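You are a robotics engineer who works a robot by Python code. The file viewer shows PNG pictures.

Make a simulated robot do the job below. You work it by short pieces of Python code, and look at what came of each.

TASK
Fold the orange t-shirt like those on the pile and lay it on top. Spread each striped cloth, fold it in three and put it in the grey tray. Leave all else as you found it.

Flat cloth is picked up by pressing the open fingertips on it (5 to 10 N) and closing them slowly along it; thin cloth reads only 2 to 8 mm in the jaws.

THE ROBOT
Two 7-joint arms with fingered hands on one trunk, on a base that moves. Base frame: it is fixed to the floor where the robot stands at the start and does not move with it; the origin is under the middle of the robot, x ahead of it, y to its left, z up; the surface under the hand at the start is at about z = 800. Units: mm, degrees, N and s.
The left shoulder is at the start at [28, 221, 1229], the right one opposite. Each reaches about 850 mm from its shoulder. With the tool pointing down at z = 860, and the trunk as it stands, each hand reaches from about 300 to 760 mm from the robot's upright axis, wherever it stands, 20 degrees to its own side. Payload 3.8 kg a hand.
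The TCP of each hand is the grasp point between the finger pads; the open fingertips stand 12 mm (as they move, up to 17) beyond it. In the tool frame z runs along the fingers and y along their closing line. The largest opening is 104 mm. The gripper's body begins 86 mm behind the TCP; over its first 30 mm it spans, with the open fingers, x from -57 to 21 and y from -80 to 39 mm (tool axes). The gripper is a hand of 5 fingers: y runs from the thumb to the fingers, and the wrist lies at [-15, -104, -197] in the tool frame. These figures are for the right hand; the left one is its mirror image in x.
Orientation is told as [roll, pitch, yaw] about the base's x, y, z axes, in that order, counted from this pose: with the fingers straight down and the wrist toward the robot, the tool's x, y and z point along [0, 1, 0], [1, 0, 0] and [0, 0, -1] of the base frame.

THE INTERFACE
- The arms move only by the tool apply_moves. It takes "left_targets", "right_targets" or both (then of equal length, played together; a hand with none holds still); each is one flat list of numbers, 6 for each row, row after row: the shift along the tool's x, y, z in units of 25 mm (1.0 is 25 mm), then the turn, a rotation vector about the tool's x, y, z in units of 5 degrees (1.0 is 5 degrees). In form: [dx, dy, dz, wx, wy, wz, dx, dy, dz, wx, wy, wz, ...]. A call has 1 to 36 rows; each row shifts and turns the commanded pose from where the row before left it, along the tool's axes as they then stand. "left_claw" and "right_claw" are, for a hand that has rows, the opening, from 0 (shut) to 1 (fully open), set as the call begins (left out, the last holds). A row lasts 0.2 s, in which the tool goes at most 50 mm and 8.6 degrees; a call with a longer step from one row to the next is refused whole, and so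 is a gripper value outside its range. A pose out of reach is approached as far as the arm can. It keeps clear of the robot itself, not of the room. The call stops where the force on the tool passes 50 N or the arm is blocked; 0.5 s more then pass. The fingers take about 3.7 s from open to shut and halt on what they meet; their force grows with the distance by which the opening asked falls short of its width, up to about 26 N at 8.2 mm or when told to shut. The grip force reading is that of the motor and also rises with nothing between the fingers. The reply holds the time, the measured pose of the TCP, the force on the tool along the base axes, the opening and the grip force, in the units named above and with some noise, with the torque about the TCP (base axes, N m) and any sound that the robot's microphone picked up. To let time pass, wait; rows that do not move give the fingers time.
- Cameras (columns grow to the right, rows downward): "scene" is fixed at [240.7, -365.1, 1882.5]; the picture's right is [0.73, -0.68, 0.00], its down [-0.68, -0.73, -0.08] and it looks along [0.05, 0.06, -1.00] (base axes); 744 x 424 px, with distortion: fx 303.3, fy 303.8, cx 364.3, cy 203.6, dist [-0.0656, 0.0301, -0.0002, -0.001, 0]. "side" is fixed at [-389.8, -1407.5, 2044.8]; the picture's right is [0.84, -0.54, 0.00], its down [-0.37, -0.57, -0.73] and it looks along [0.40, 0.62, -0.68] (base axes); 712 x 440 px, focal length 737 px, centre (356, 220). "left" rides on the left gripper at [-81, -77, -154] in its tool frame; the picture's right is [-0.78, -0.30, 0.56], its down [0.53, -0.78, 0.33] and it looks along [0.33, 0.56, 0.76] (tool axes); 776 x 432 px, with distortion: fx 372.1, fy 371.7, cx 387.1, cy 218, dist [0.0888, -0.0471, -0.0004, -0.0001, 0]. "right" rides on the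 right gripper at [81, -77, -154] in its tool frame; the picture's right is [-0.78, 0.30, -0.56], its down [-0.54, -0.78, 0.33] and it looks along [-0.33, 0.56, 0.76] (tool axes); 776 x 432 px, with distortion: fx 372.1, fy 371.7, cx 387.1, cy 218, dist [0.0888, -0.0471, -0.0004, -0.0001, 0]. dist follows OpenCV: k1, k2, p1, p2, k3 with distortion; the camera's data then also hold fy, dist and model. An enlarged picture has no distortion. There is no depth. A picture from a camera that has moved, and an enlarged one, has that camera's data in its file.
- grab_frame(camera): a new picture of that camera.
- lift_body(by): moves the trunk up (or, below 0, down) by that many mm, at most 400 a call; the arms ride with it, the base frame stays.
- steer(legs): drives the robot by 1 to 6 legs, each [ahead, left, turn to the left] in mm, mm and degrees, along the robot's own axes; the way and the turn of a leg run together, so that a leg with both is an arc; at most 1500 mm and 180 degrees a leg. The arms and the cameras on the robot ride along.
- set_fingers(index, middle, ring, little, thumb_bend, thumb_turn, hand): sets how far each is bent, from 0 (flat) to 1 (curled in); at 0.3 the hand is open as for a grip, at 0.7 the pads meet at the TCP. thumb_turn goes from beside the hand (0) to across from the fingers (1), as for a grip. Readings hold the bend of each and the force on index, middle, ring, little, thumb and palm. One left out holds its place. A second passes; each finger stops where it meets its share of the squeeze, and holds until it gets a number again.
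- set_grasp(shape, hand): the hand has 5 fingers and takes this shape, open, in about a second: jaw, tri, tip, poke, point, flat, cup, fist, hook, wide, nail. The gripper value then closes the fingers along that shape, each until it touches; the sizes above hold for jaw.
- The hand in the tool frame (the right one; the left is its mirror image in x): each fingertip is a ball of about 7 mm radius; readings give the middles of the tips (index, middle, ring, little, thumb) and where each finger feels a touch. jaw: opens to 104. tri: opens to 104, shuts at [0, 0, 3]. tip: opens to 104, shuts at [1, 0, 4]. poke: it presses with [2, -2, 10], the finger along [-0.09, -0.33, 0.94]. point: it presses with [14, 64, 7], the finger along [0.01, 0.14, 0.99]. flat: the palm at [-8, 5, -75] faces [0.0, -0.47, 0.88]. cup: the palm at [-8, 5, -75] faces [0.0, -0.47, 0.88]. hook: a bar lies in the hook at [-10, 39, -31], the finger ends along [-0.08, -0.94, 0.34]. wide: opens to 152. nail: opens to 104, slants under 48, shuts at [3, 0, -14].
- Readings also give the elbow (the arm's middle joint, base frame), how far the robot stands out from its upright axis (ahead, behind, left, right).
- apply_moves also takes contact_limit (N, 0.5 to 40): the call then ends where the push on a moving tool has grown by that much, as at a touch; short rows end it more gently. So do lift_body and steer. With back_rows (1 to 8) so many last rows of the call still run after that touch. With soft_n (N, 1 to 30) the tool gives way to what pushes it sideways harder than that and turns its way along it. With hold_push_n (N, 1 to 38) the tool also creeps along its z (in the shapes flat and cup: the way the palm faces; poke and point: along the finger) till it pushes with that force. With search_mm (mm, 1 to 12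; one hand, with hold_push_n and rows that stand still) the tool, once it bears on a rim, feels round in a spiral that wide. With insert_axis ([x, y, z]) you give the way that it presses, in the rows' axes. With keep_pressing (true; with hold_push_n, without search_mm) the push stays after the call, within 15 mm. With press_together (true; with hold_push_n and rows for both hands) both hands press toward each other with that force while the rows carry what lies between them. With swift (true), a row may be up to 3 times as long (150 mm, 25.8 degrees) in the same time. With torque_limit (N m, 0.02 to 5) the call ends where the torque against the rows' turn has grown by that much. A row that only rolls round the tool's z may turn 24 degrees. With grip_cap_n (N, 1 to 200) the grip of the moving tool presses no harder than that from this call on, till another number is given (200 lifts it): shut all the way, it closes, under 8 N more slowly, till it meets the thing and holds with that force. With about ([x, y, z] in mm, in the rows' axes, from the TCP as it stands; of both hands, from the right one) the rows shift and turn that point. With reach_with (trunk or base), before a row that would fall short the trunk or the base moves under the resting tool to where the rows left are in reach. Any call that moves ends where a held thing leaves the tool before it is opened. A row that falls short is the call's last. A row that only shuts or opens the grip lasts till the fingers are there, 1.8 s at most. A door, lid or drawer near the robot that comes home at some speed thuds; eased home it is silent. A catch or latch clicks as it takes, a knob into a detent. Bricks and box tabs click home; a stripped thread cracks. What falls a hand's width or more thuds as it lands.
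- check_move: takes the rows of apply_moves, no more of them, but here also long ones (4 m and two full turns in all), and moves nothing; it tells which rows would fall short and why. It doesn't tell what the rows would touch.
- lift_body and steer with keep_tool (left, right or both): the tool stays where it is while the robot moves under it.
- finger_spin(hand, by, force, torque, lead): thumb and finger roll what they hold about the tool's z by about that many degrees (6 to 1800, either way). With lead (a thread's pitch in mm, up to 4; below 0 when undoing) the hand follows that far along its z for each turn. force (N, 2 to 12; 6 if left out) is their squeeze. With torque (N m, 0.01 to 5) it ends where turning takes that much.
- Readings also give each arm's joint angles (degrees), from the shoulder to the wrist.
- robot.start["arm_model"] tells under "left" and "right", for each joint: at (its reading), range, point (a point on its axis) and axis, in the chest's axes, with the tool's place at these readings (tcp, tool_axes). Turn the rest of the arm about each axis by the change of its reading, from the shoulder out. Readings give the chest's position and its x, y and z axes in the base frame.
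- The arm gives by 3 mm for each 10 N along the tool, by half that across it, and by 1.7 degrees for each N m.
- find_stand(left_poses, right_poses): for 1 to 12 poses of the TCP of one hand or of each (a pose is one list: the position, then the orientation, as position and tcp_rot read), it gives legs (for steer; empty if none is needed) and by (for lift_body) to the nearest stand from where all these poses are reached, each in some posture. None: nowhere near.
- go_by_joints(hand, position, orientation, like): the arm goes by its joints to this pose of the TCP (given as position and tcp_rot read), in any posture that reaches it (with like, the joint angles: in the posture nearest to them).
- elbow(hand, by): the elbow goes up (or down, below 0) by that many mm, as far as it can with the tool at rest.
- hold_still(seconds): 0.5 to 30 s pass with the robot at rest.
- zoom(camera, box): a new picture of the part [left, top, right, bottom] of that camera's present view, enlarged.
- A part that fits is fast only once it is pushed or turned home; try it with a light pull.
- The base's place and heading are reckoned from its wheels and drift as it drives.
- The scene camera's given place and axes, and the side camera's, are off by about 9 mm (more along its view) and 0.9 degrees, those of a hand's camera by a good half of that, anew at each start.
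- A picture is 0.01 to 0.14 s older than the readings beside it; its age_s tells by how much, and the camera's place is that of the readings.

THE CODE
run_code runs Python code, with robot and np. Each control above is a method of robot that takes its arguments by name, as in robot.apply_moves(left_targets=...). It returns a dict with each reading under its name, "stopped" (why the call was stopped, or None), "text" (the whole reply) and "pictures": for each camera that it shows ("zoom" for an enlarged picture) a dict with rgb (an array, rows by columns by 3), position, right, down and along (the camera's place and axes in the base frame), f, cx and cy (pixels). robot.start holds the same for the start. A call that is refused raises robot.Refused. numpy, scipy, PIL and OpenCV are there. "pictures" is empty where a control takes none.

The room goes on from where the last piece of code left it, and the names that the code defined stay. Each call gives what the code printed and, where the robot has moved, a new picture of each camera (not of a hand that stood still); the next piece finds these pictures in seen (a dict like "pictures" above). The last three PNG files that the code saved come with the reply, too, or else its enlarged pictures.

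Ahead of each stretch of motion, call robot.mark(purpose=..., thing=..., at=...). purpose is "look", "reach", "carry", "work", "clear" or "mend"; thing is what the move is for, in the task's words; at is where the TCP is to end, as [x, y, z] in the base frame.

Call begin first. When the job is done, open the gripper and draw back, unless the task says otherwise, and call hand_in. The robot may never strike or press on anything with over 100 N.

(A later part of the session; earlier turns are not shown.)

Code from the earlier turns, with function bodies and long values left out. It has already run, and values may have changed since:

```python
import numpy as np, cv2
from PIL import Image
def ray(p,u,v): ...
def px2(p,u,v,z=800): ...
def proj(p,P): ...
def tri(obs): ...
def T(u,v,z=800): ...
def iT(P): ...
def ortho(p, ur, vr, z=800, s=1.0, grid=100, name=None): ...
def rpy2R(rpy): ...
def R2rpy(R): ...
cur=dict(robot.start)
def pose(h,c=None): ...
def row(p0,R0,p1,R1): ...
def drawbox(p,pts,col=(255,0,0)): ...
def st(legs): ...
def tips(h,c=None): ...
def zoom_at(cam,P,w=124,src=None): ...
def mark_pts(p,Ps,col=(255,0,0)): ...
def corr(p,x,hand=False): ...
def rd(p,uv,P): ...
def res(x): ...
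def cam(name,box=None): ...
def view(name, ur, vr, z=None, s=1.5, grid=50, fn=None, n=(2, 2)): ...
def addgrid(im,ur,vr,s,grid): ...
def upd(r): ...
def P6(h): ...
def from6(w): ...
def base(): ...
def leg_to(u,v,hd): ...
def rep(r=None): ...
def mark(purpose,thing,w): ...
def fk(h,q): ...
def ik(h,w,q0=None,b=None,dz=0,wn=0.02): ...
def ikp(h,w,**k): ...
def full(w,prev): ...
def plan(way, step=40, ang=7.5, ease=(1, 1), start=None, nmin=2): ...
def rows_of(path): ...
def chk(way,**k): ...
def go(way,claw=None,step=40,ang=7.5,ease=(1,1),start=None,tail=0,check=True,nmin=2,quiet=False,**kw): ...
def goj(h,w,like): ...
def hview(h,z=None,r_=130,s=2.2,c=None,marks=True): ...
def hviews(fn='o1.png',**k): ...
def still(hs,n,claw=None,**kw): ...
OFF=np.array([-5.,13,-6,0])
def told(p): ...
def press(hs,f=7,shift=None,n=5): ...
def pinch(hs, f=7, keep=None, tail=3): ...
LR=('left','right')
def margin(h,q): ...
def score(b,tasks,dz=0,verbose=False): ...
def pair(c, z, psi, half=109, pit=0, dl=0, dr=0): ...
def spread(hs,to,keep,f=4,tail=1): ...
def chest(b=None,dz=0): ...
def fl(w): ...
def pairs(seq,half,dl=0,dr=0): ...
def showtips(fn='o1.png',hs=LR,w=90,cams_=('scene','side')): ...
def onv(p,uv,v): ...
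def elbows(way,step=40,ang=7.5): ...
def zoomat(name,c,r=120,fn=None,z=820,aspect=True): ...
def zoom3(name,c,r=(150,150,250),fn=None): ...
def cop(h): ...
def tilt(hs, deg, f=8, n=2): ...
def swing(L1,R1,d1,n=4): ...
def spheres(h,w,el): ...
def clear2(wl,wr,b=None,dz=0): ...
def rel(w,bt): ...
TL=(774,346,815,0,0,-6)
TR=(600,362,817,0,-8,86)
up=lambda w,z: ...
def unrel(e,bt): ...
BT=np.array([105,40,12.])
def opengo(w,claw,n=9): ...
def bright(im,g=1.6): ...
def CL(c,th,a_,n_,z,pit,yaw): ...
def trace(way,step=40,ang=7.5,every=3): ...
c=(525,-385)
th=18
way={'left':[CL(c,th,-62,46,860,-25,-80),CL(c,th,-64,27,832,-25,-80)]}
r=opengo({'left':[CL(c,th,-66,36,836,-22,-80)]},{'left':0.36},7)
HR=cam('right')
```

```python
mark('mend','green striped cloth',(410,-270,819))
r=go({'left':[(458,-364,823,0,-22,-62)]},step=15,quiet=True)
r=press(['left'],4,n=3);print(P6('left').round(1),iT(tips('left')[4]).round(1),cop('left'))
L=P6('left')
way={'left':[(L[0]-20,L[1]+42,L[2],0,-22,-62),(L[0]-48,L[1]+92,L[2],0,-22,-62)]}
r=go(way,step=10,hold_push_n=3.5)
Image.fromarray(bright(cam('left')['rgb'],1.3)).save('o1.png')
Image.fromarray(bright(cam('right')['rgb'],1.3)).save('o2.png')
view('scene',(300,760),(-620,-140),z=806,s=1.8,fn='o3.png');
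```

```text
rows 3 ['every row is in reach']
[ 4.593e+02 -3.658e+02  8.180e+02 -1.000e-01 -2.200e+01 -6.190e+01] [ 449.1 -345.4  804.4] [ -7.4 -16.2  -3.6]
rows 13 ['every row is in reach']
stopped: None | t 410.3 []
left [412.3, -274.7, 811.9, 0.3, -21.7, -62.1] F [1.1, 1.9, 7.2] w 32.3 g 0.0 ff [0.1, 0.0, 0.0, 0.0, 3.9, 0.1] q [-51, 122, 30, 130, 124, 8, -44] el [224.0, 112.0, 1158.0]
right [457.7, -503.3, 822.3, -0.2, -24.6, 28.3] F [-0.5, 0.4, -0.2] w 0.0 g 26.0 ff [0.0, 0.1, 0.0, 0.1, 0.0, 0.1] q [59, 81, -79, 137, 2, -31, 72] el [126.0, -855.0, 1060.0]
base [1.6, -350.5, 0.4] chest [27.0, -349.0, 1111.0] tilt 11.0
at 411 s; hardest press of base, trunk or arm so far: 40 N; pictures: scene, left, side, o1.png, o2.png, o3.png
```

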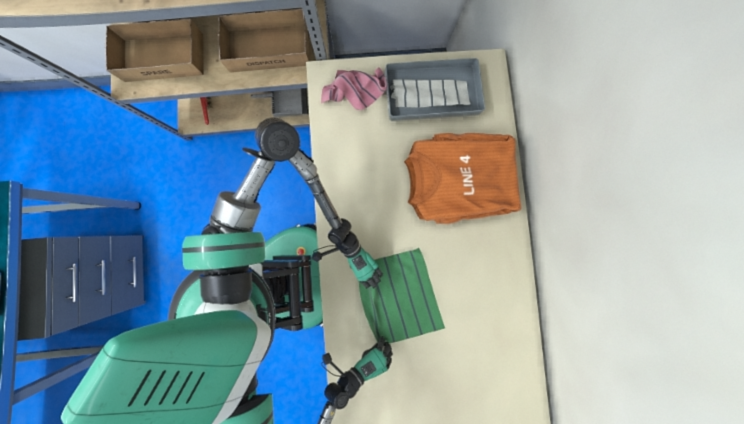

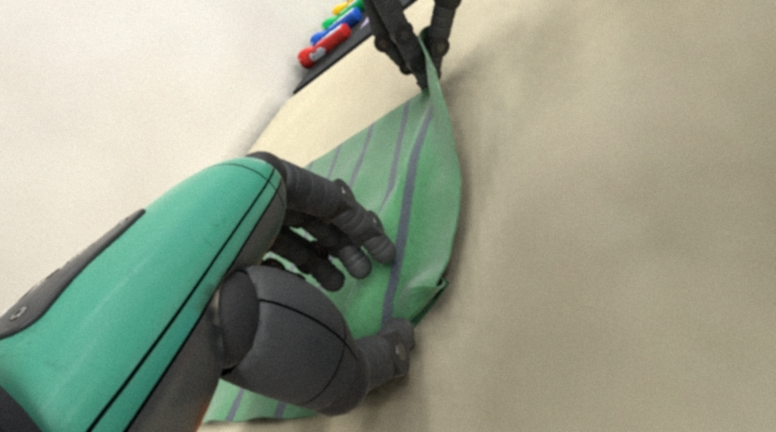

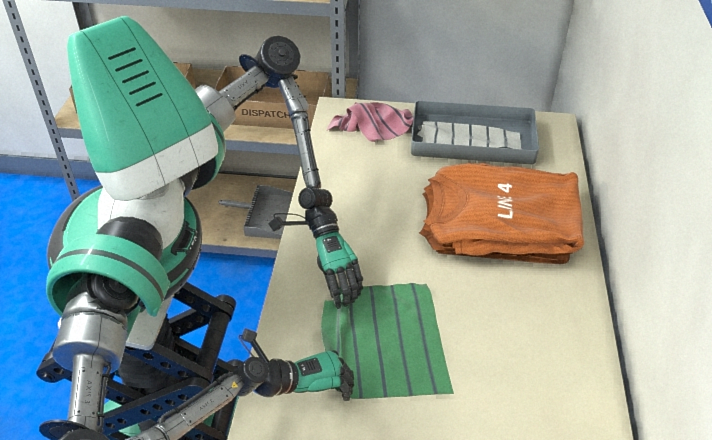

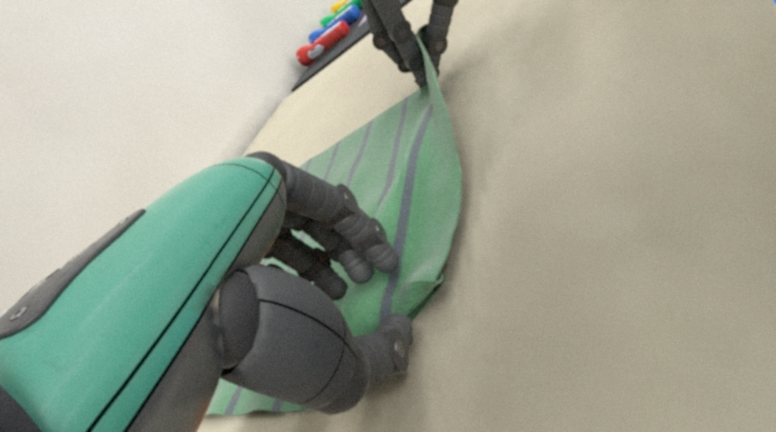

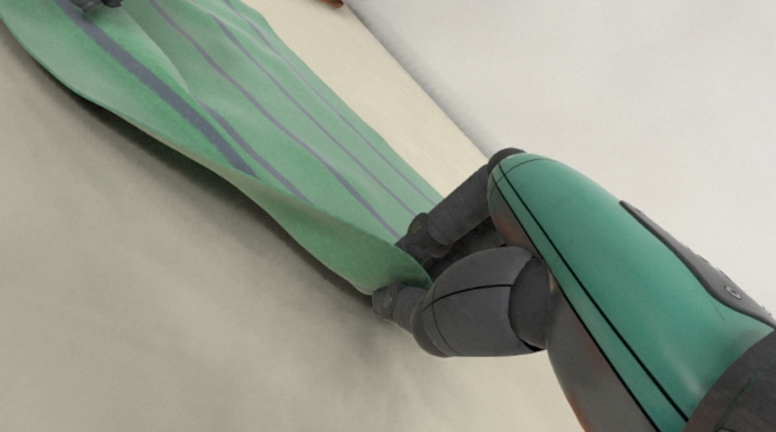

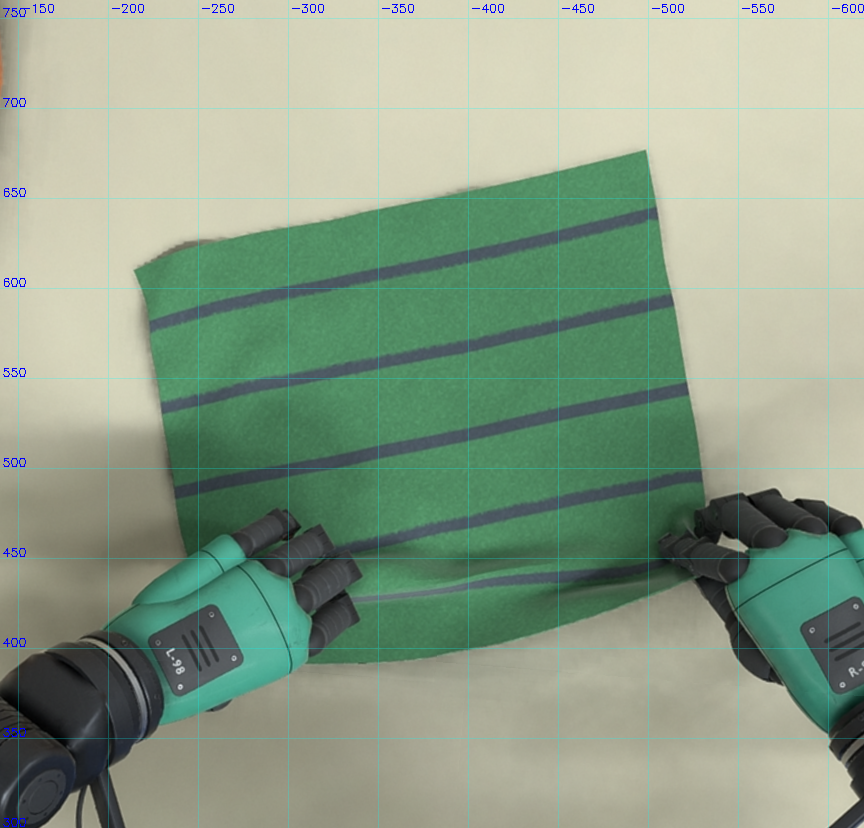

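```python
mark('clear','green striped cloth',(430,-400,880))
r=go({'left':[(398,-272,816,0,-22,-62)],'right':[(452,-506,821,0,-22,31)]},step=10,check=False,quiet=True)
r=opengo({'right':[(450,-507,821,0,-21,33)]},{'right':0.26},5)
way={'left':[(396,-262,835,0,-21,-60),(398,-225,880,0,-16,-50)],'right':[(424,-520,824,0,-8,42),(428,-505,880,0,0,75)]}
trace(way,step=25)
r=go(way,step=25)
Image.fromarray(bright(cam('left')['rgb'],1.3)).save('o1.png')
Z1=zoom3('side',(525,-385,820),(180,180,30),'o2.png')
view('scene',(300,760),(-620,-140),z=806,s=1.8,fn='o3.png');
```

```text
left [400, -272, 821, 0, -22, -62] [-46, 122, 24, 133, 122, 10, -41] [216, 114, 1172] 0
left [396, -256, 843, 0, -20, -59] [-33, 123, 15, 137, 128, 10, -42] [199, 113, 1204] 0
left [397, -233, 871, 0, -17, -52] [-17, 130, 4, 142, 135, 12, -36] [178, 94, 1259] 0
left [398, -225, 880, 0, -16, -50] [-12, 133, 1, 143, 136, 12, -33] [169, 84, 1277] 0
right [444, -509, 821, 0, -19, 34] [63, 84, -79, 137, 25, -27, 52] [120, -858, 1071] 0
right [424, -520, 828, 0, -6, 47] [69, 82, -75, 133, 70, -38, 8] [130, -856, 1075] 0
right [426, -512, 864, 0, 0, 68] [74, 75, -70, 125, 95, -54, -22] [164, -845, 1068] 0
right [428, -505, 880, 0, 0, 75] [76, 72, -68, 122, 100, -60, -30] [180, -839, 1065] 0
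rows 9 ['every row is in reach']
stopped: None | t 415.8 []
left [396.4, -225.1, 873.7, -0.6, -16.0, -49.9] F [0.1, 0.0, -0.2] w 38.0 g 0.0 ff [0.0, 0.1, 0.1, 0.0, 0.0, 0.0] q [-13, 130, 2, 143, 141, 11, -40] el [169.0, 93.0, 1265.0]
right [428.5, -504.9, 880.3, 0.1, 0.2, 74.9] F [-0.7, -0.7, -1.0] w 26.7 g 0.1 ff [0.1, 0.0, 0.1, 0.0, 0.0, 0.0] q [87, 73, -79, 123, 103, -57, -30] el [182.0, -840.0, 1080.0]
base [1.8, -350.7, 0.3] chest [28.0, -351.0, 1110.0] tilt 11.1
at 416 s; hardest press of base, trunk or arm so far: 40 N; pictures: scene, right, left, side, o1.png, o2.png, o3.png
```

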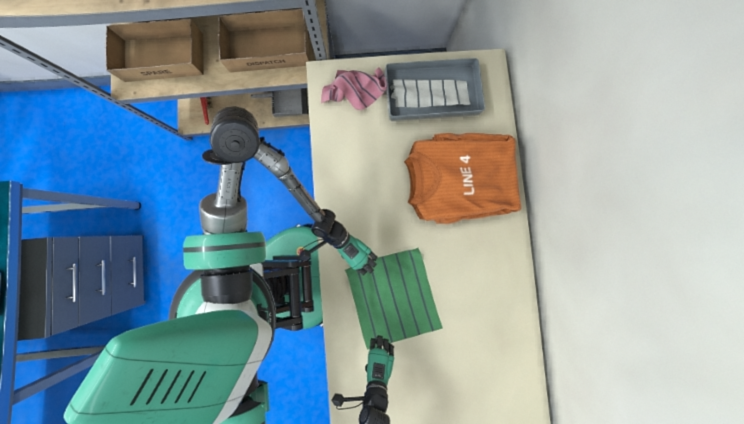

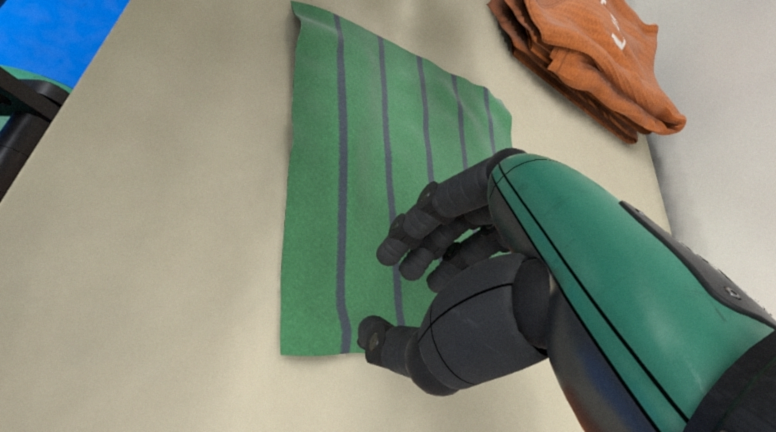

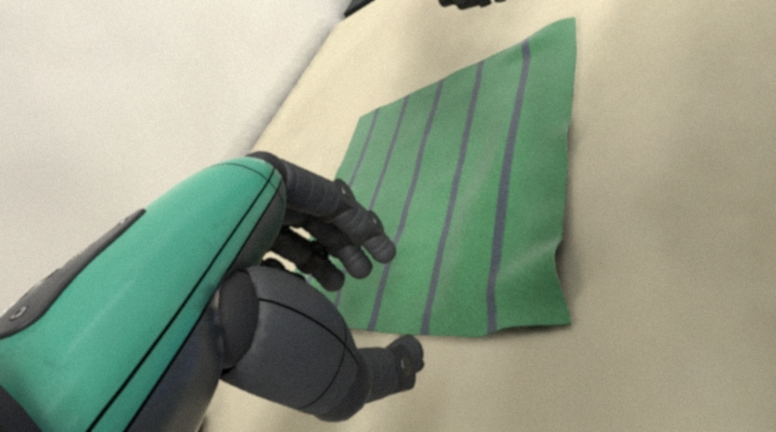

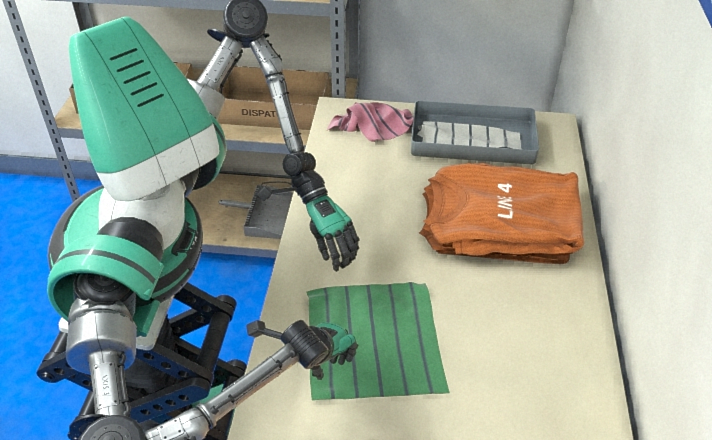

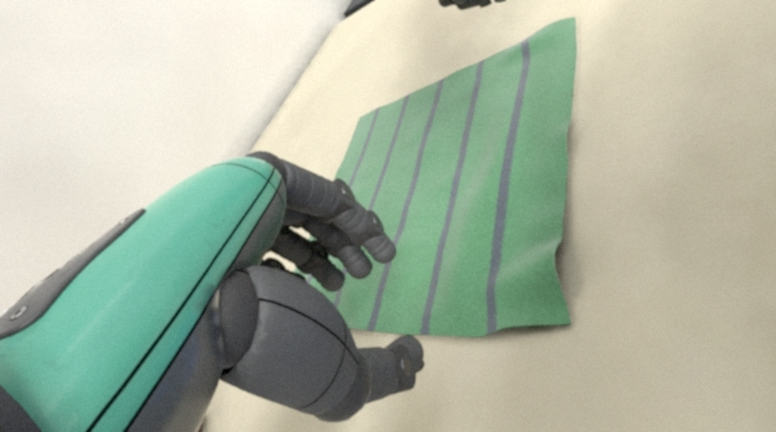

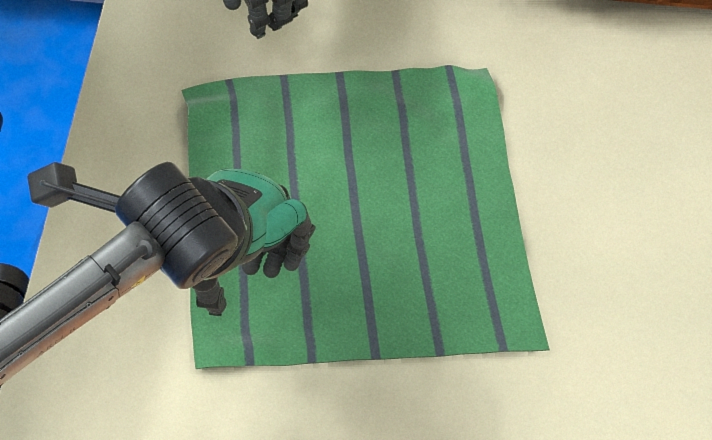

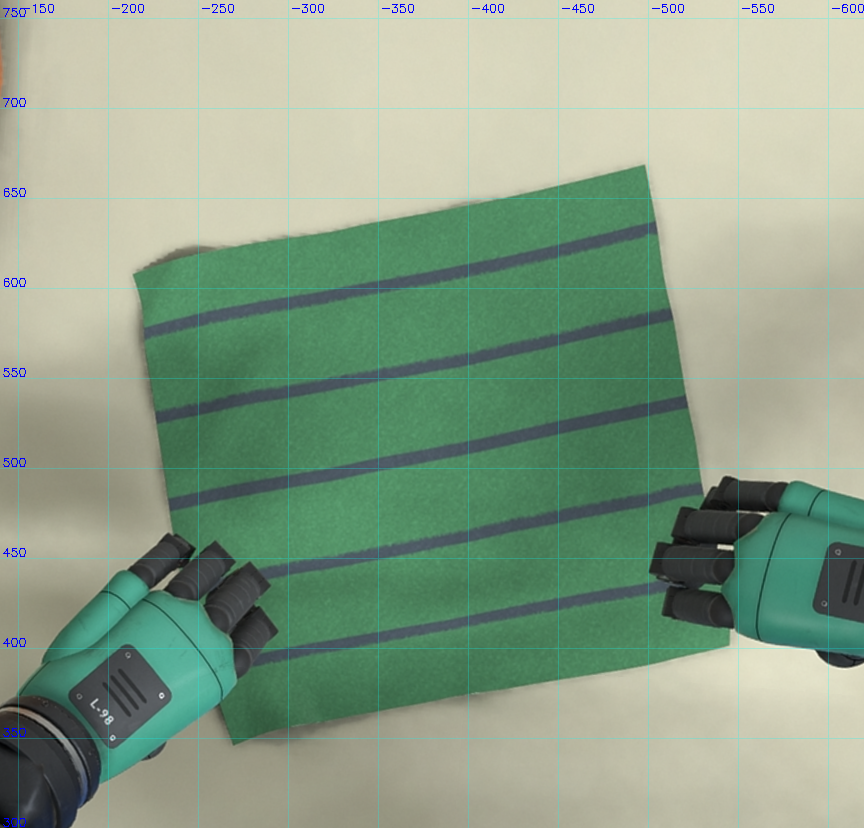

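```python
def jpath(h,q1,q0=None,n=9):
    q0=np.array(cur[h+'_joint angles']) if q0 is None else np.array(q0);Cp,CR=chest()
    for t in np.linspace(0,1,n):
        a,B,el,_=fk(h,q0+(np.array(q1)-q0)*t);z=(CR@B)[:,2];print(iT(Cp+CR@a).round(),'el',iT(Cp+CR@el).round(),'down',round(-z[2],2))
for w,q0 in [((615,-380,900,0,0,-78),(74,6,-55,50,80,-70,-47)),((520,-260,900,0,0,-65),(60,30,-50,100,80,-70,-30)),((420,-150,900,0,-10,-50),(45,60,-40,130,80,-60,-10))]:
    q=ikp('left',w,q0=q0,wn=0.05);jpath('left',q,n=7)
print(iT(px2(cam('left'),570,323,799)).round(),iT(px2(cam('left'),575,18,799)).round(),iT(px2(cam('right'),280,354,801)).round())
```

```text
left [615, -380, 900, 0, 0, -78] err 0.0 q [80, 11, -51, 62, 77, -78, -38] el [344.0, -96.0, 1014.0]
[ 396. -225.  874.] el [ 169.   93. 1265.] down 0.96
[ 488. -140.  924.] el [ 108.  146. 1196.] down 0.91
[539. -76. 929.] el [  94.  163. 1101.] down 0.87
[579. -78. 898.] el [ 131.  142. 1012.] down 0.87
[ 616. -154.  868.] el [206.  87. 962.] down 0.9
[ 630. -272.  869.] el [288.   4. 964.] down 0.96
[ 615. -380.  900.] el [ 344.  -96. 1014.] down 1.0
left [520, -260, 900, 0, 0, -65] err 0.0 q [63, 40, -43, 105, 76, -79, -17] el [263.0, 46.0, 973.0]
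[ 396. -225.  874.] el [ 169.   93. 1265.] down 0.96
[ 433. -184.  904.] el [ 118.  136. 1217.] down 0.94
[ 454. -153.  914.] el [  92.  159. 1150.] down 0.93
[ 471. -147.  906.] el [ 100.  161. 1077.] down 0.94
[ 488. -167.  893.] el [ 138.  142. 1015.] down 0.96
[ 506. -208.  888.] el [197. 102. 978.] down 0.98
[ 520. -260.  900.] el [263.  46. 973.] down 1.0
left [420, -150, 900, 0, -10, -50] err 0.1 q [8, 54, 9, 135, 78, -72, -14] el [85.0, 111.0, 935.0]
[ 396. -225.  874.] el [ 169.   93. 1265.] down 0.96
[ 388. -235.  894.] el [ 140.  129. 1221.] down 0.95
[ 384. -231.  908.] el [ 116.  152. 1169.] down 0.94
[ 387. -218.  914.] el [  97.  163. 1110.] down 0.95
[ 397. -198.  913.] el [  85.  159. 1049.] down 0.96
[ 409. -174.  909.] el [ 81. 141. 990.] down 0.97
[ 420. -150.  900.] el [ 85. 111. 935.] down 0.98
[ 341. -255.  799.] [ 398. -528.  799.] [ 405. -534.  801.]
at 416 s; hardest press of base, trunk or arm so far: 40 N; pictures: none, as the robot has not moved
```

```python
OFF[:3]=[-2,14,-6]
mark('reach','green striped cloth',(622,-388,806))
r=goj('left',(520,-260,900,0,0,-65),[63,40,-43,105,76,-79,-17]);rep(r)
way={'left':[(600,-365,850,0,0,-76),(622,-388,822,0,0,-79),(622,-388,810,0,0,-79)],'right':[(408,-455,850,0,0,95),(403,-441,826,0,0,101),(403,-441,815,0,0,101)]}
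r=go(way,claw={'left':0.46,'right':0.46},step=28,quiet=True)
if r:
    r=press(LR,8);rep(r);print(cop('left'),cop('right'))
    Image.fromarray(np.hstack([hview('left',z=P6('left')[2]-11,r_=110,s=2.5),hview('right',z=P6('right')[2]-11,r_=110,s=2.5)])).save('o1.png')
```

```text
stopped: None | t 419.1 []
left [519.9, -260.1, 899.9, -0.1, -0.1, -65.2] F [-0.1, -0.2, -0.4] w 38.0 g 0.0 ff [0.0, 0.0, 0.0, 0.0, 0.0, 0.1] q [62, 40, -42, 105, 76, -79, -17] el [263.0, 44.0, 971.0]
right [428.6, -504.4, 880.2, 0.3, 0.2, 74.9] F [-0.7, 0.0, -0.6] w 26.7 g 0.1 ff [0.1, 0.1, 0.0, 0.0, 0.1, 0.0] q [87, 72, -79, 122, 103, -58, -30] el [183.0, -840.0, 1079.0]
base [1.8, -350.7, 0.3] chest [28.0, -350.0, 1110.0] tilt 11.1
rows 9 ['every row is in reach']
stopped: None | t 422.9 []
left [622.5, -388.3, 803.4, 0.3, 0.3, -78.8] F [-0.1, 0.2, 8.5] w 47.5 g 0.2 ff [0.0, 0.0, 0.0, 0.0, 0.0, 0.0] q [73, 6, -52, 53, 73, -71, -48] el [333.0, -119.0, 981.0]
right [403.0, -441.0, 813.3, -0.4, -0.2, 101.0] F [-0.8, -0.9, 8.7] w 48.2 g 0.1 ff [0.0, 0.1, 0.0, 0.1, 0.1, 0.0] q [79, 58, -81, 115, 104, -60, -52] el [238.0, -801.0, 1040.0]
base [1.8, -350.7, 0.3] chest [26.0, -350.0, 1110.0] tilt 11.0
[  2.6 -13.   -8.5] [-3.7 12.3 -8.7]
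at 423 s; hardest press of base, trunk or arm so far: 40 N; pictures: scene, right, left, side, o1.png
```

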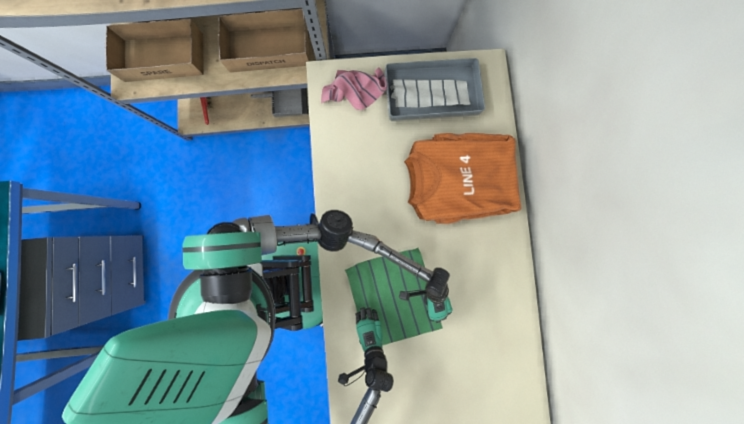

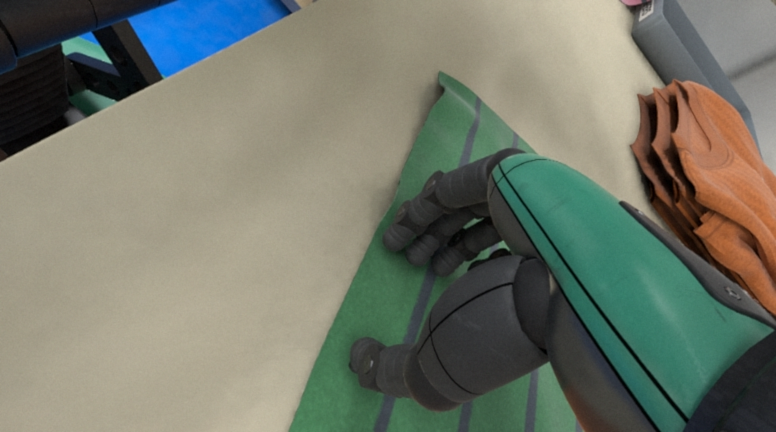

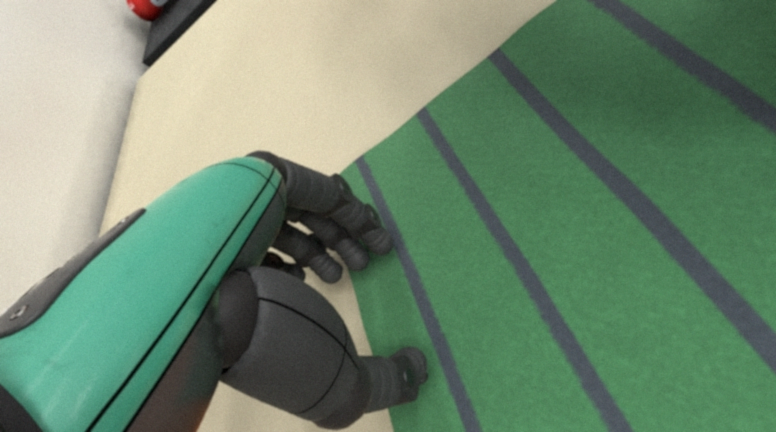

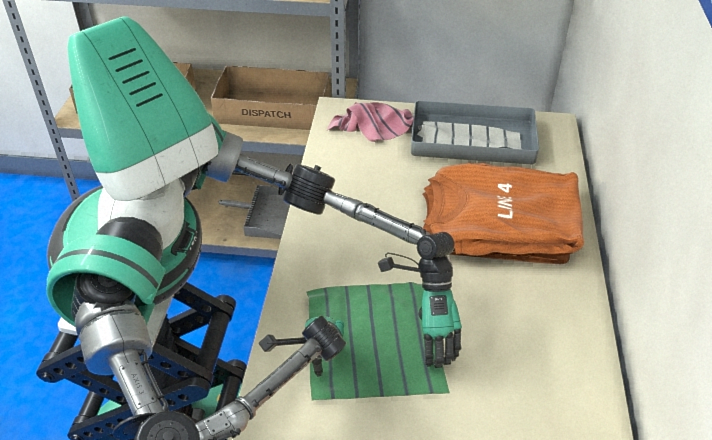

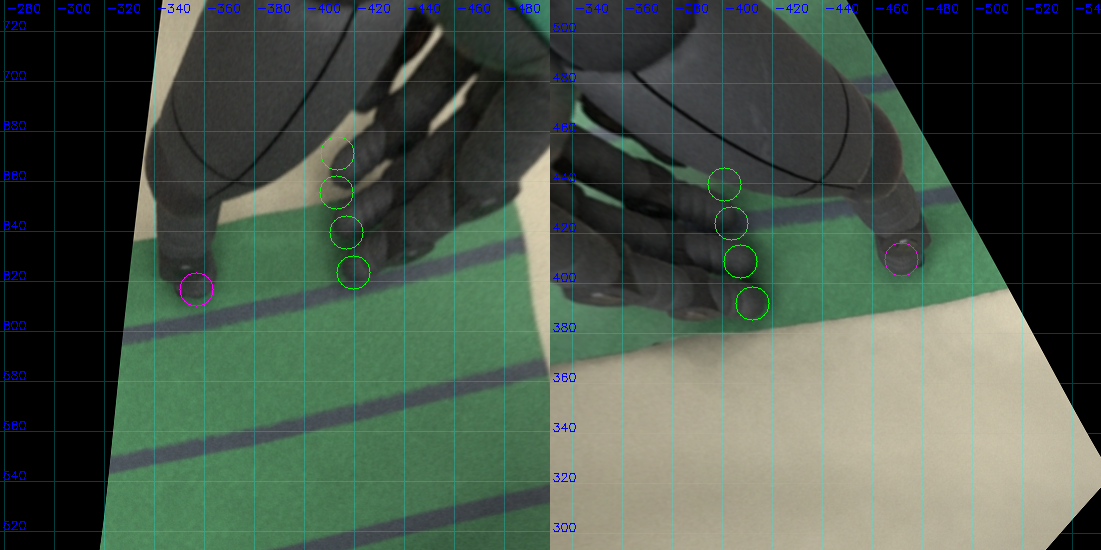

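```python
print(OFF, BT, TL, TR)
rep()
```

```text
<lambda> (w, z)
[-2. 14. -6.  0.] [105.  40.  12.] (774, 346, 815, 0, 0, -6) (600, 362, 817, 0, -8, 86)
left [622.5, -388.3, 803.4, 0.3, 0.3, -78.8] F [-0.1, 0.2, 8.5] w 47.5 g 0.2 ff [0.0, 0.0, 0.0, 0.0, 0.0, 0.0] q [73, 6, -52, 53, 73, -71, -48] el [333.0, -119.0, 981.0]
right [403.0, -441.0, 813.3, -0.4, -0.2, 101.0] F [-0.8, -0.9, 8.7] w 48.2 g 0.1 ff [0.0, 0.1, 0.0, 0.1, 0.1, 0.0] q [79, 58, -81, 115, 104, -60, -52] el [238.0, -801.0, 1040.0]
base [1.8, -350.7, 0.3] chest [26.0, -350.0, 1110.0] tilt 11.0
at 423 s; hardest press of base, trunk or arm so far: 40 N; pictures: none, as the robot has not moved
```

```python
im=view('scene',(260,760),(-620,-120),s=1.6,fn='o1.png')
zp=showtips('o2.png')
print(cop('left'),cop('right'))
```

```text
scene left [[368.0, 272.0], [404.0, 262.0], [442.0, 253.0], [487.0, 258.0], [339.0, 126.0]] px/mm 2.33
scene right [[338.0, 128.0], [377.0, 113.0], [413.0, 103.0], [450.0, 101.0], [392.0, 270.0]] px/mm 2.38
side left [[349.0, 363.0], [412.0, 361.0], [476.0, 344.0], [541.0, 323.0], [335.0, 164.0]] px/mm 3.82
side right [[332.0, 170.0], [398.0, 161.0], [458.0, 146.0], [518.0, 113.0], [364.0, 363.0]] px/mm 3.89
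[  2.6 -13.   -8.5] [-3.7 12.3 -8.7]
at 423 s; hardest press of base, trunk or arm so far: 40 N; pictures: o1.png, o2.png
```

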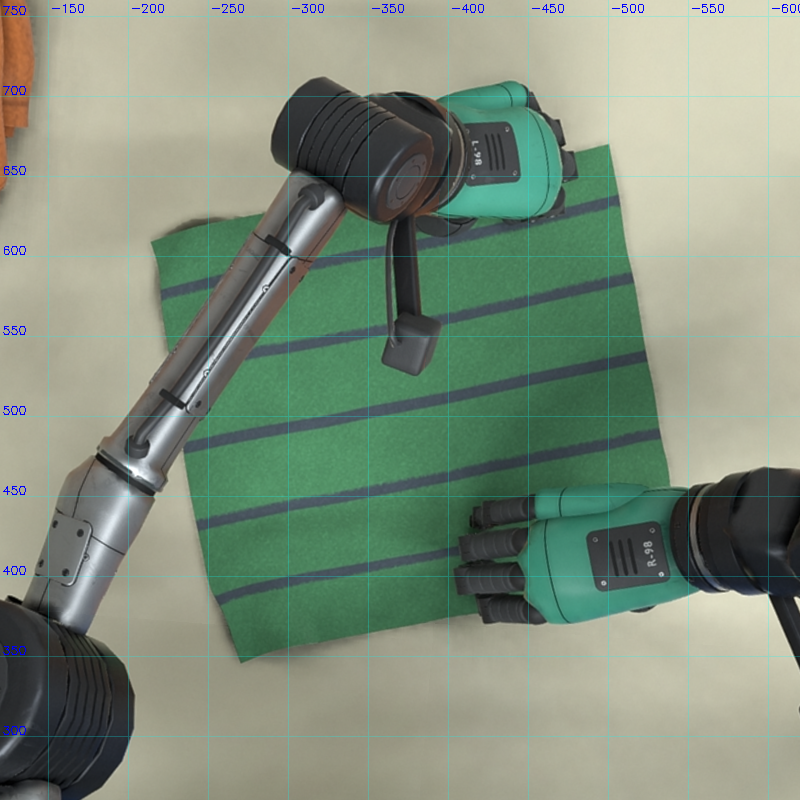

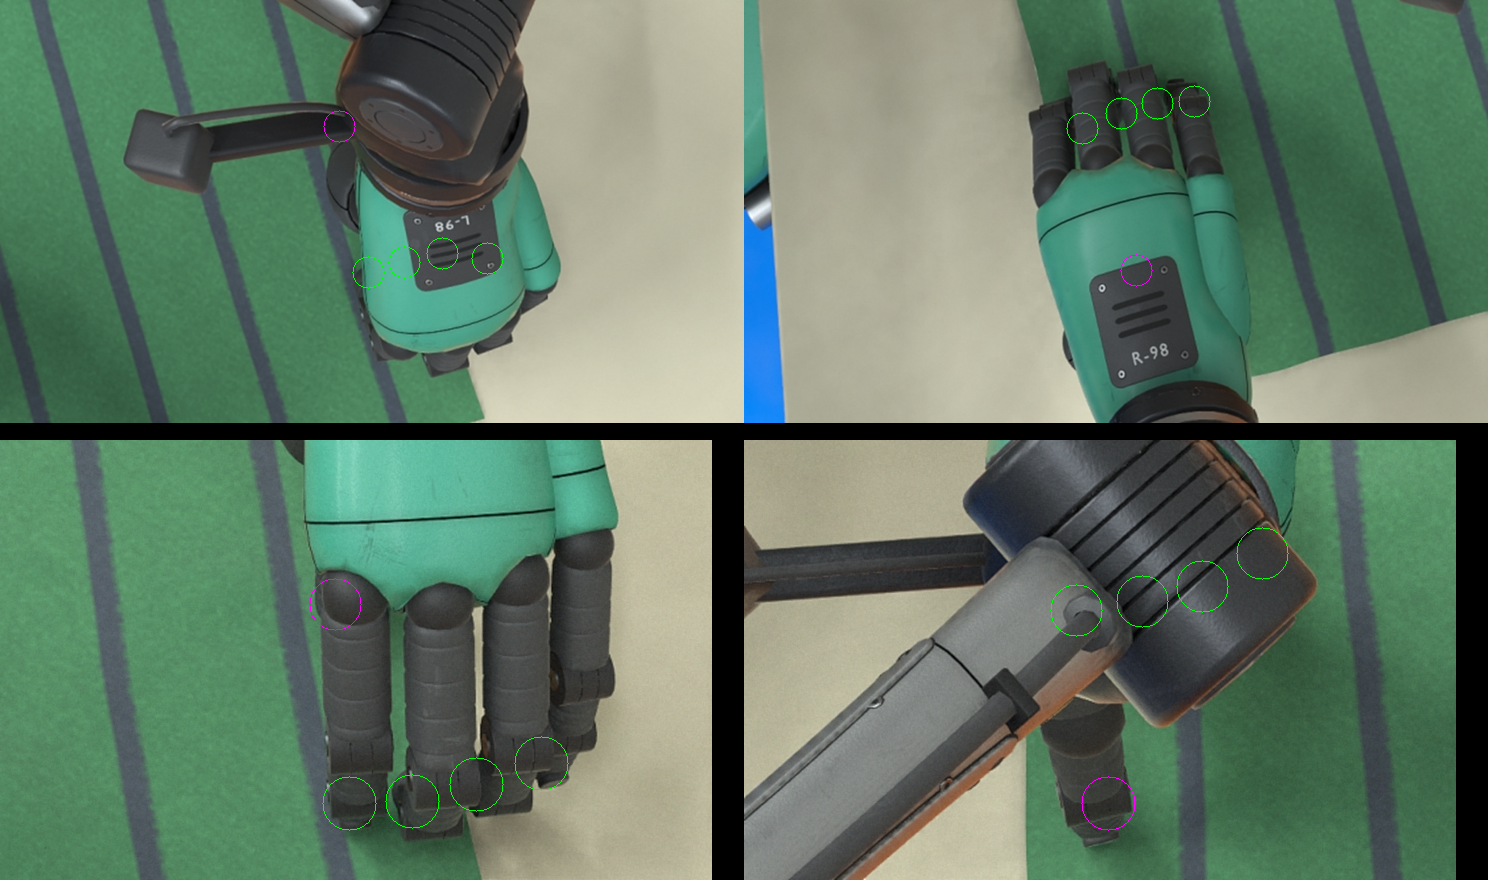

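```python
L0=P6('left');R0=P6('right')
mark('work','green striped cloth',(L0[0]+4,L0[1]-23,L0[2]))
r=pinch(LR,8,keep={'left':'fingers','right':'thumb'});rep(r)
im=view('scene',(260,760),(-620,-120),s=1.6,fn='o1.png')
zp=showtips('o2.png',w=120)
```

```text
stopped: None | t 425.8 []
left [626.9, -410.4, 803.5, 0.3, 0.3, -78.9] F [0.4, 0.8, 7.7] w 0.0 g 25.7 ff [0.1, 0.1, 0.0, 0.0, 0.0, 0.0] q [75, 2, -52, 47, 73, -70, -49] el [336.0, -143.0, 990.0]
right [408.2, -464.2, 814.4, -0.6, 0.1, 101.0] F [0.5, -0.1, 10.7] w 0.0 g 25.7 ff [0.1, 0.0, 0.0, 0.0, 0.1, 0.0] q [79, 61, -80, 115, 106, -62, -56] el [226.0, -811.0, 1043.0]
base [1.8, -350.7, 0.3] chest [26.0, -350.0, 1110.0] tilt 11.0
scene left [[353.0, 208.0], [377.0, 199.0], [408.0, 186.0], [439.0, 188.0], [356.0, 183.0]] px/mm 1.74
scene right [[359.0, 190.0], [387.0, 184.0], [418.0, 185.0], [444.0, 181.0], [374.0, 212.0]] px/mm 1.78
side left [[339.0, 262.0], [381.0, 257.0], [433.0, 237.0], [479.0, 219.0], [348.0, 226.0]] px/mm 2.9
side right [[342.0, 242.0], [390.0, 244.0], [439.0, 243.0], [482.0, 212.0], [358.0, 275.0]] px/mm 2.95
at 426 s; hardest press of base, trunk or arm so far: 40 N; pictures: scene, right, left, side, o1.png, o2.png
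```

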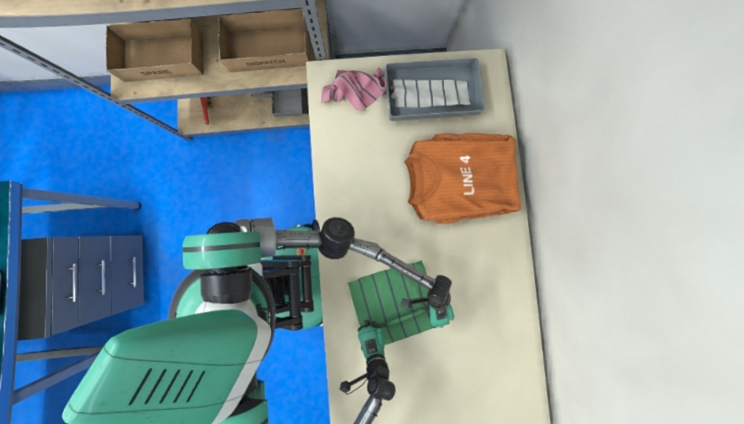

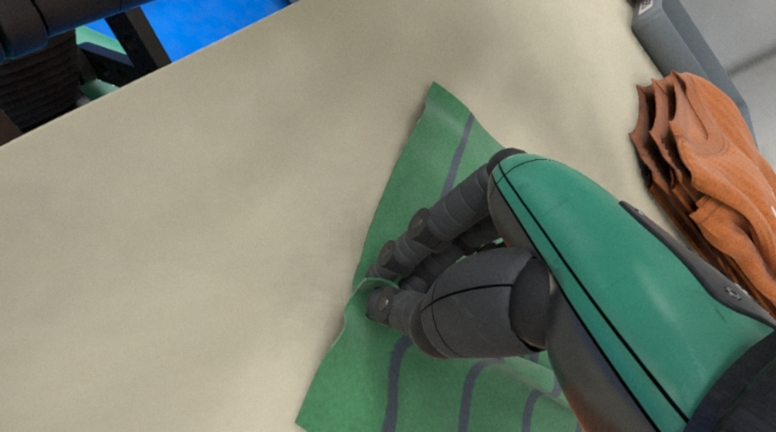

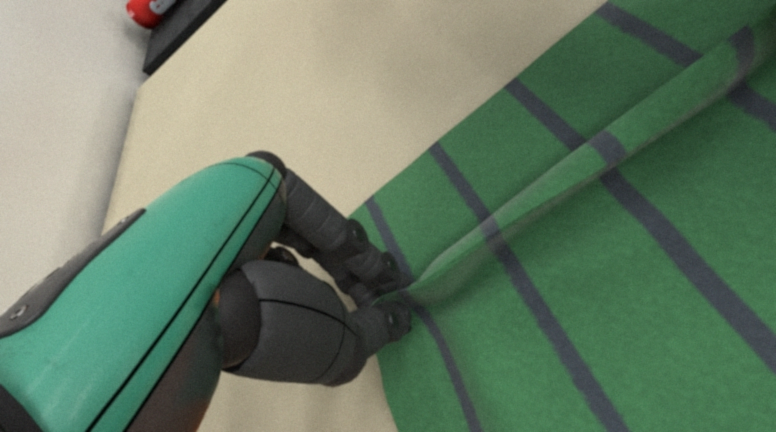

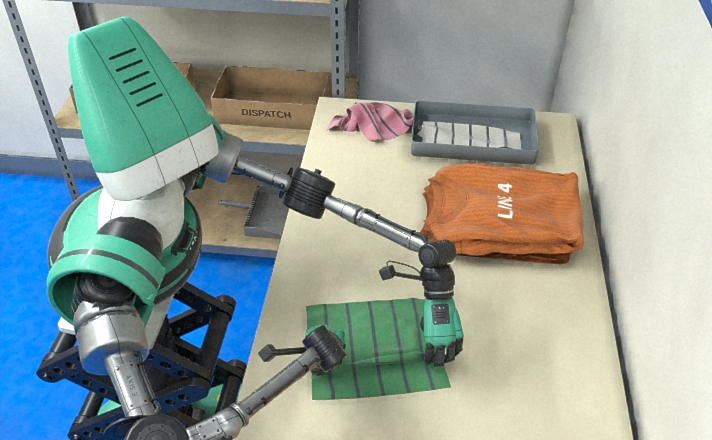

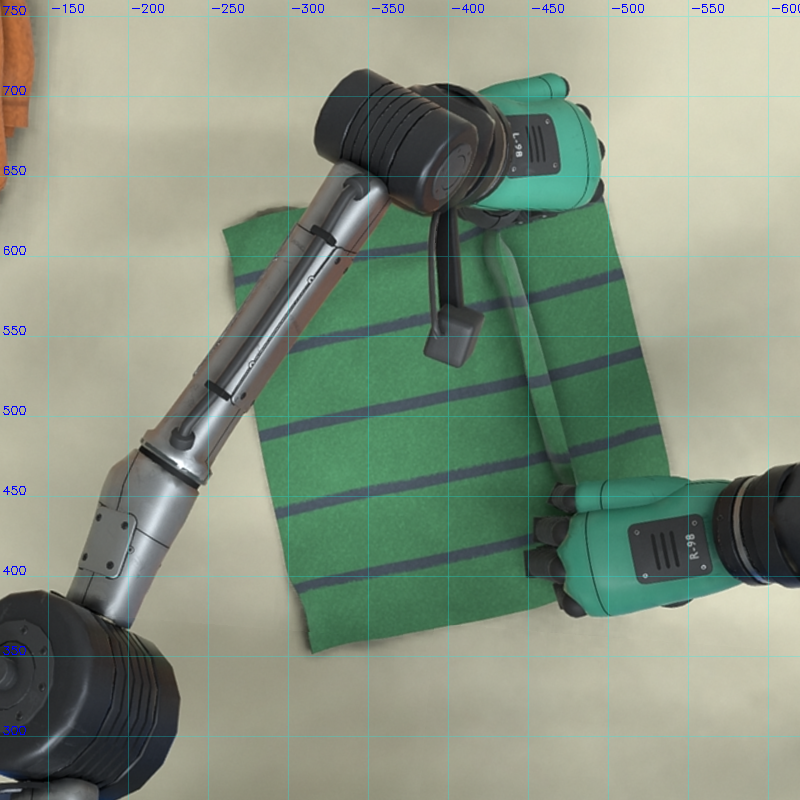

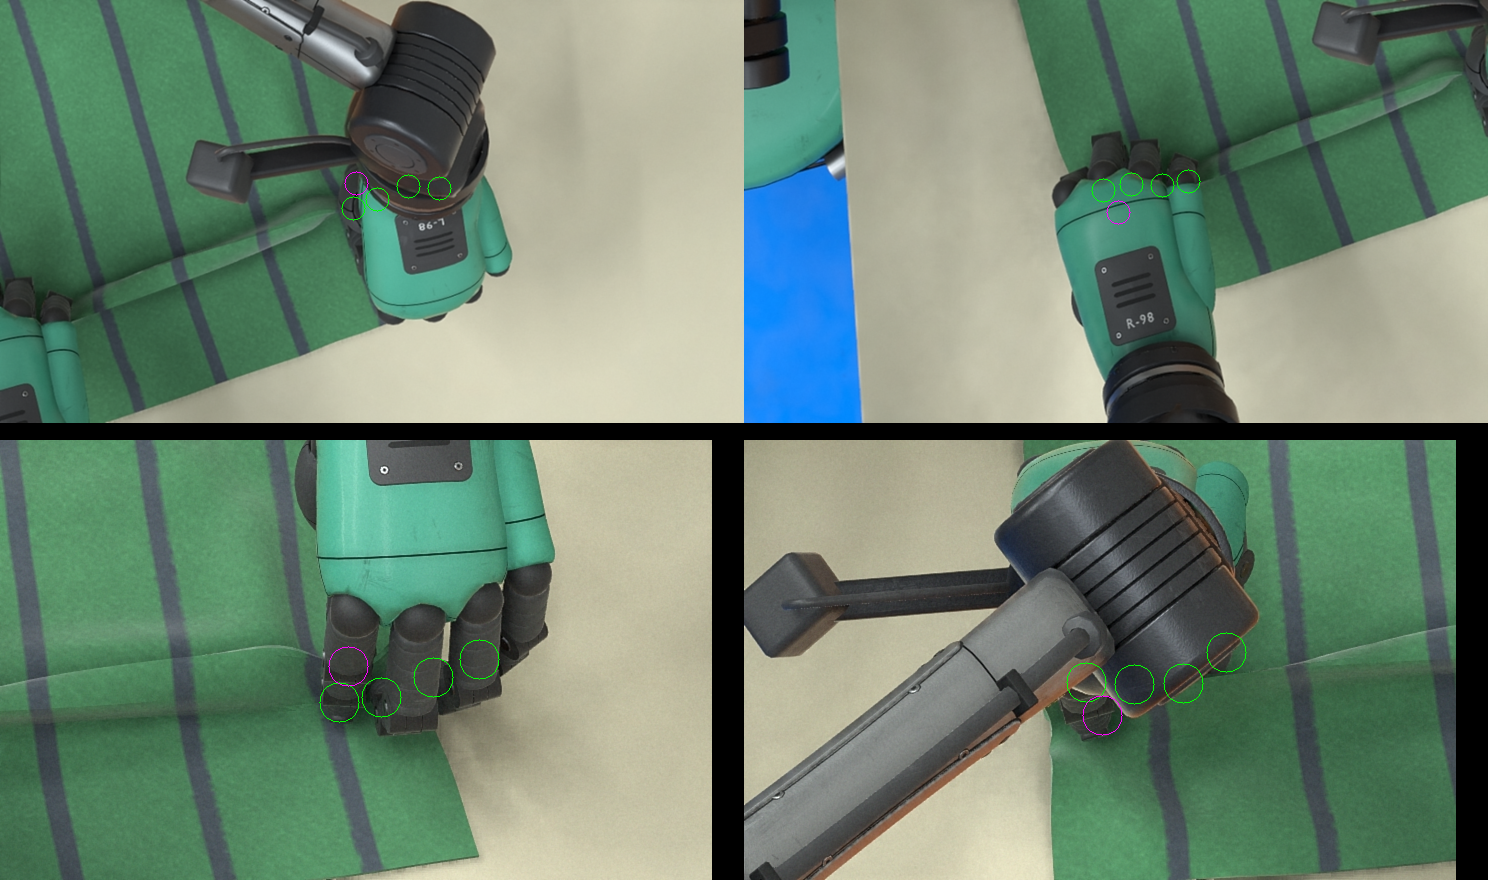

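```python
L0=P6('left');R0=P6('right');L0[2]=803.4;R0[2]=813.3
thg=11.8;nv=np.array([-np.sin(np.radians(thg)),np.cos(np.radians(thg))])
def ZF(n,z,p):
    return {'left':(L0[0]+n*nv[0],L0[1]+n*nv[1],L0[2]+z,0,-p,-79),'right':(R0[0]+n*nv[0],R0[1]+n*nv[1],R0[2]+z,0,p,101)}
def ZW(seq):
    s=[ZF(*x) for x in seq];return {h:[x[h] for x in s] for h in LR}
full=[(3,20,0),(15,47,0),(40,71,3),(70,80,8),(104,74,14),(128,58,20),(145,34,24),(152,13,25)]
print(chk(ZW(full)))
trace(ZW(full))
mark('work','green striped cloth',ZF(152,13,25)['left'])
r=go(ZW(full[:4]),step=22,ease=(1,0))
im=view('scene',(260,760),(-620,-120),s=1.6,fn='o1.png')
p=zoom3('side',(500,-380,840),(170,170,60),'o2.png')
```

```text
Traceback (most recent call last):
  File "code175", line 8, in <module>
    print(chk(ZW(full)))
          ~~~^^^^^^^^^^
  File "code13", line 61, in chk
    pp=plan(way,**k);n=len(next(iter(pp.values())))-1
  File "code13", line 36, in plan
    for w in l: a.append(full(w,a[-1]))
                         ~~~~^^^^^^^^^
TypeError: 'list' object is not callable
at 426 s; hardest press of base, trunk or arm so far: 40 N; pictures: none, as the robot has not moved
```

```python
import linecache
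def full(w,prev):
    w=list(w); return np.array(w+list(prev[len(w):]),float)
ARC=[(3,20,0),(15,47,0),(40,71,3),(70,80,8),(104,74,14),(128,58,20),(145,34,24),(152,13,25)]
ok=chk(ZW(ARC))
trace(ZW(ARC))
if ok:
    mark('work','green striped cloth',ZF(152,13,25)['left'])
    r=go(ZW(ARC[:4]),step=22,ease=(1,0))
    im=view('scene',(260,760),(-620,-120),s=1.6,fn='o1.png')
    p=zoom3('side',(500,-380,840),(170,170,60),'o2.png')
```

```text
rows 8 ['every row is in reach']
left [627, -409, 817, 0, 0, -79] [76, 2, -52, 48, 73, -71, -48] [337, -138, 994] 0
left [612, -341, 883, 0, -8, -79] [73, 19, -47, 69, 83, -74, -45] [323, -53, 986] 0
left [597, -265, 829, 0, -25, -79] [59, 34, -45, 73, 107, -64, -67] [267, 19, 950] 0
left [596, -262, 816, 0, -25, -79] [58, 34, -45, 72, 108, -63, -69] [264, 19, 946] 0
right [408, -463, 827, 0, 0, 101] [80, 61, -79, 115, 107, -63, -55] [227, -810, 1047] 0
right [394, -395, 893, 0, 8, 101] [87, 46, -75, 118, 99, -74, -32] [285, -761, 1058] 0
right [378, -319, 839, 0, 25, 101] [87, 22, -84, 109, 82, -83, -15] [341, -653, 1039] 0
right [377, -315, 826, 0, 25, 101] [87, 21, -85, 108, 80, -82, -15] [341, -648, 1035] 0
rows 7 ['every row is in reach']
stopped: None | t 428.1 []
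left [613.4, -342.0, 879.2, -0.4, -8.1, -78.9] F [0.6, -0.6, -0.2] w 0.0 g 26.1 ff [0.1, 0.0, 0.1, 0.0, 0.0, 0.1] q [70, 17, -43, 69, 79, -77, -46] el [322.0, -62.0, 976.0]
right [394.7, -396.5, 888.2, 0.5, 8.3, 100.9] F [-0.3, -0.1, -0.7] w 0.0 g 26.4 ff [0.1, 0.0, 0.0, 0.0, 0.0, 0.0] q [91, 47, -80, 118, 100, -71, -32] el [286.0, -764.0, 1069.0]
base [1.8, -350.7, 0.3] chest [28.0, -350.0, 1110.0] tilt 11.1
at 429 s; hardest press of base, trunk or arm so far: 40 N; pictures: scene, right, left, side, o1.png, o2.png
```

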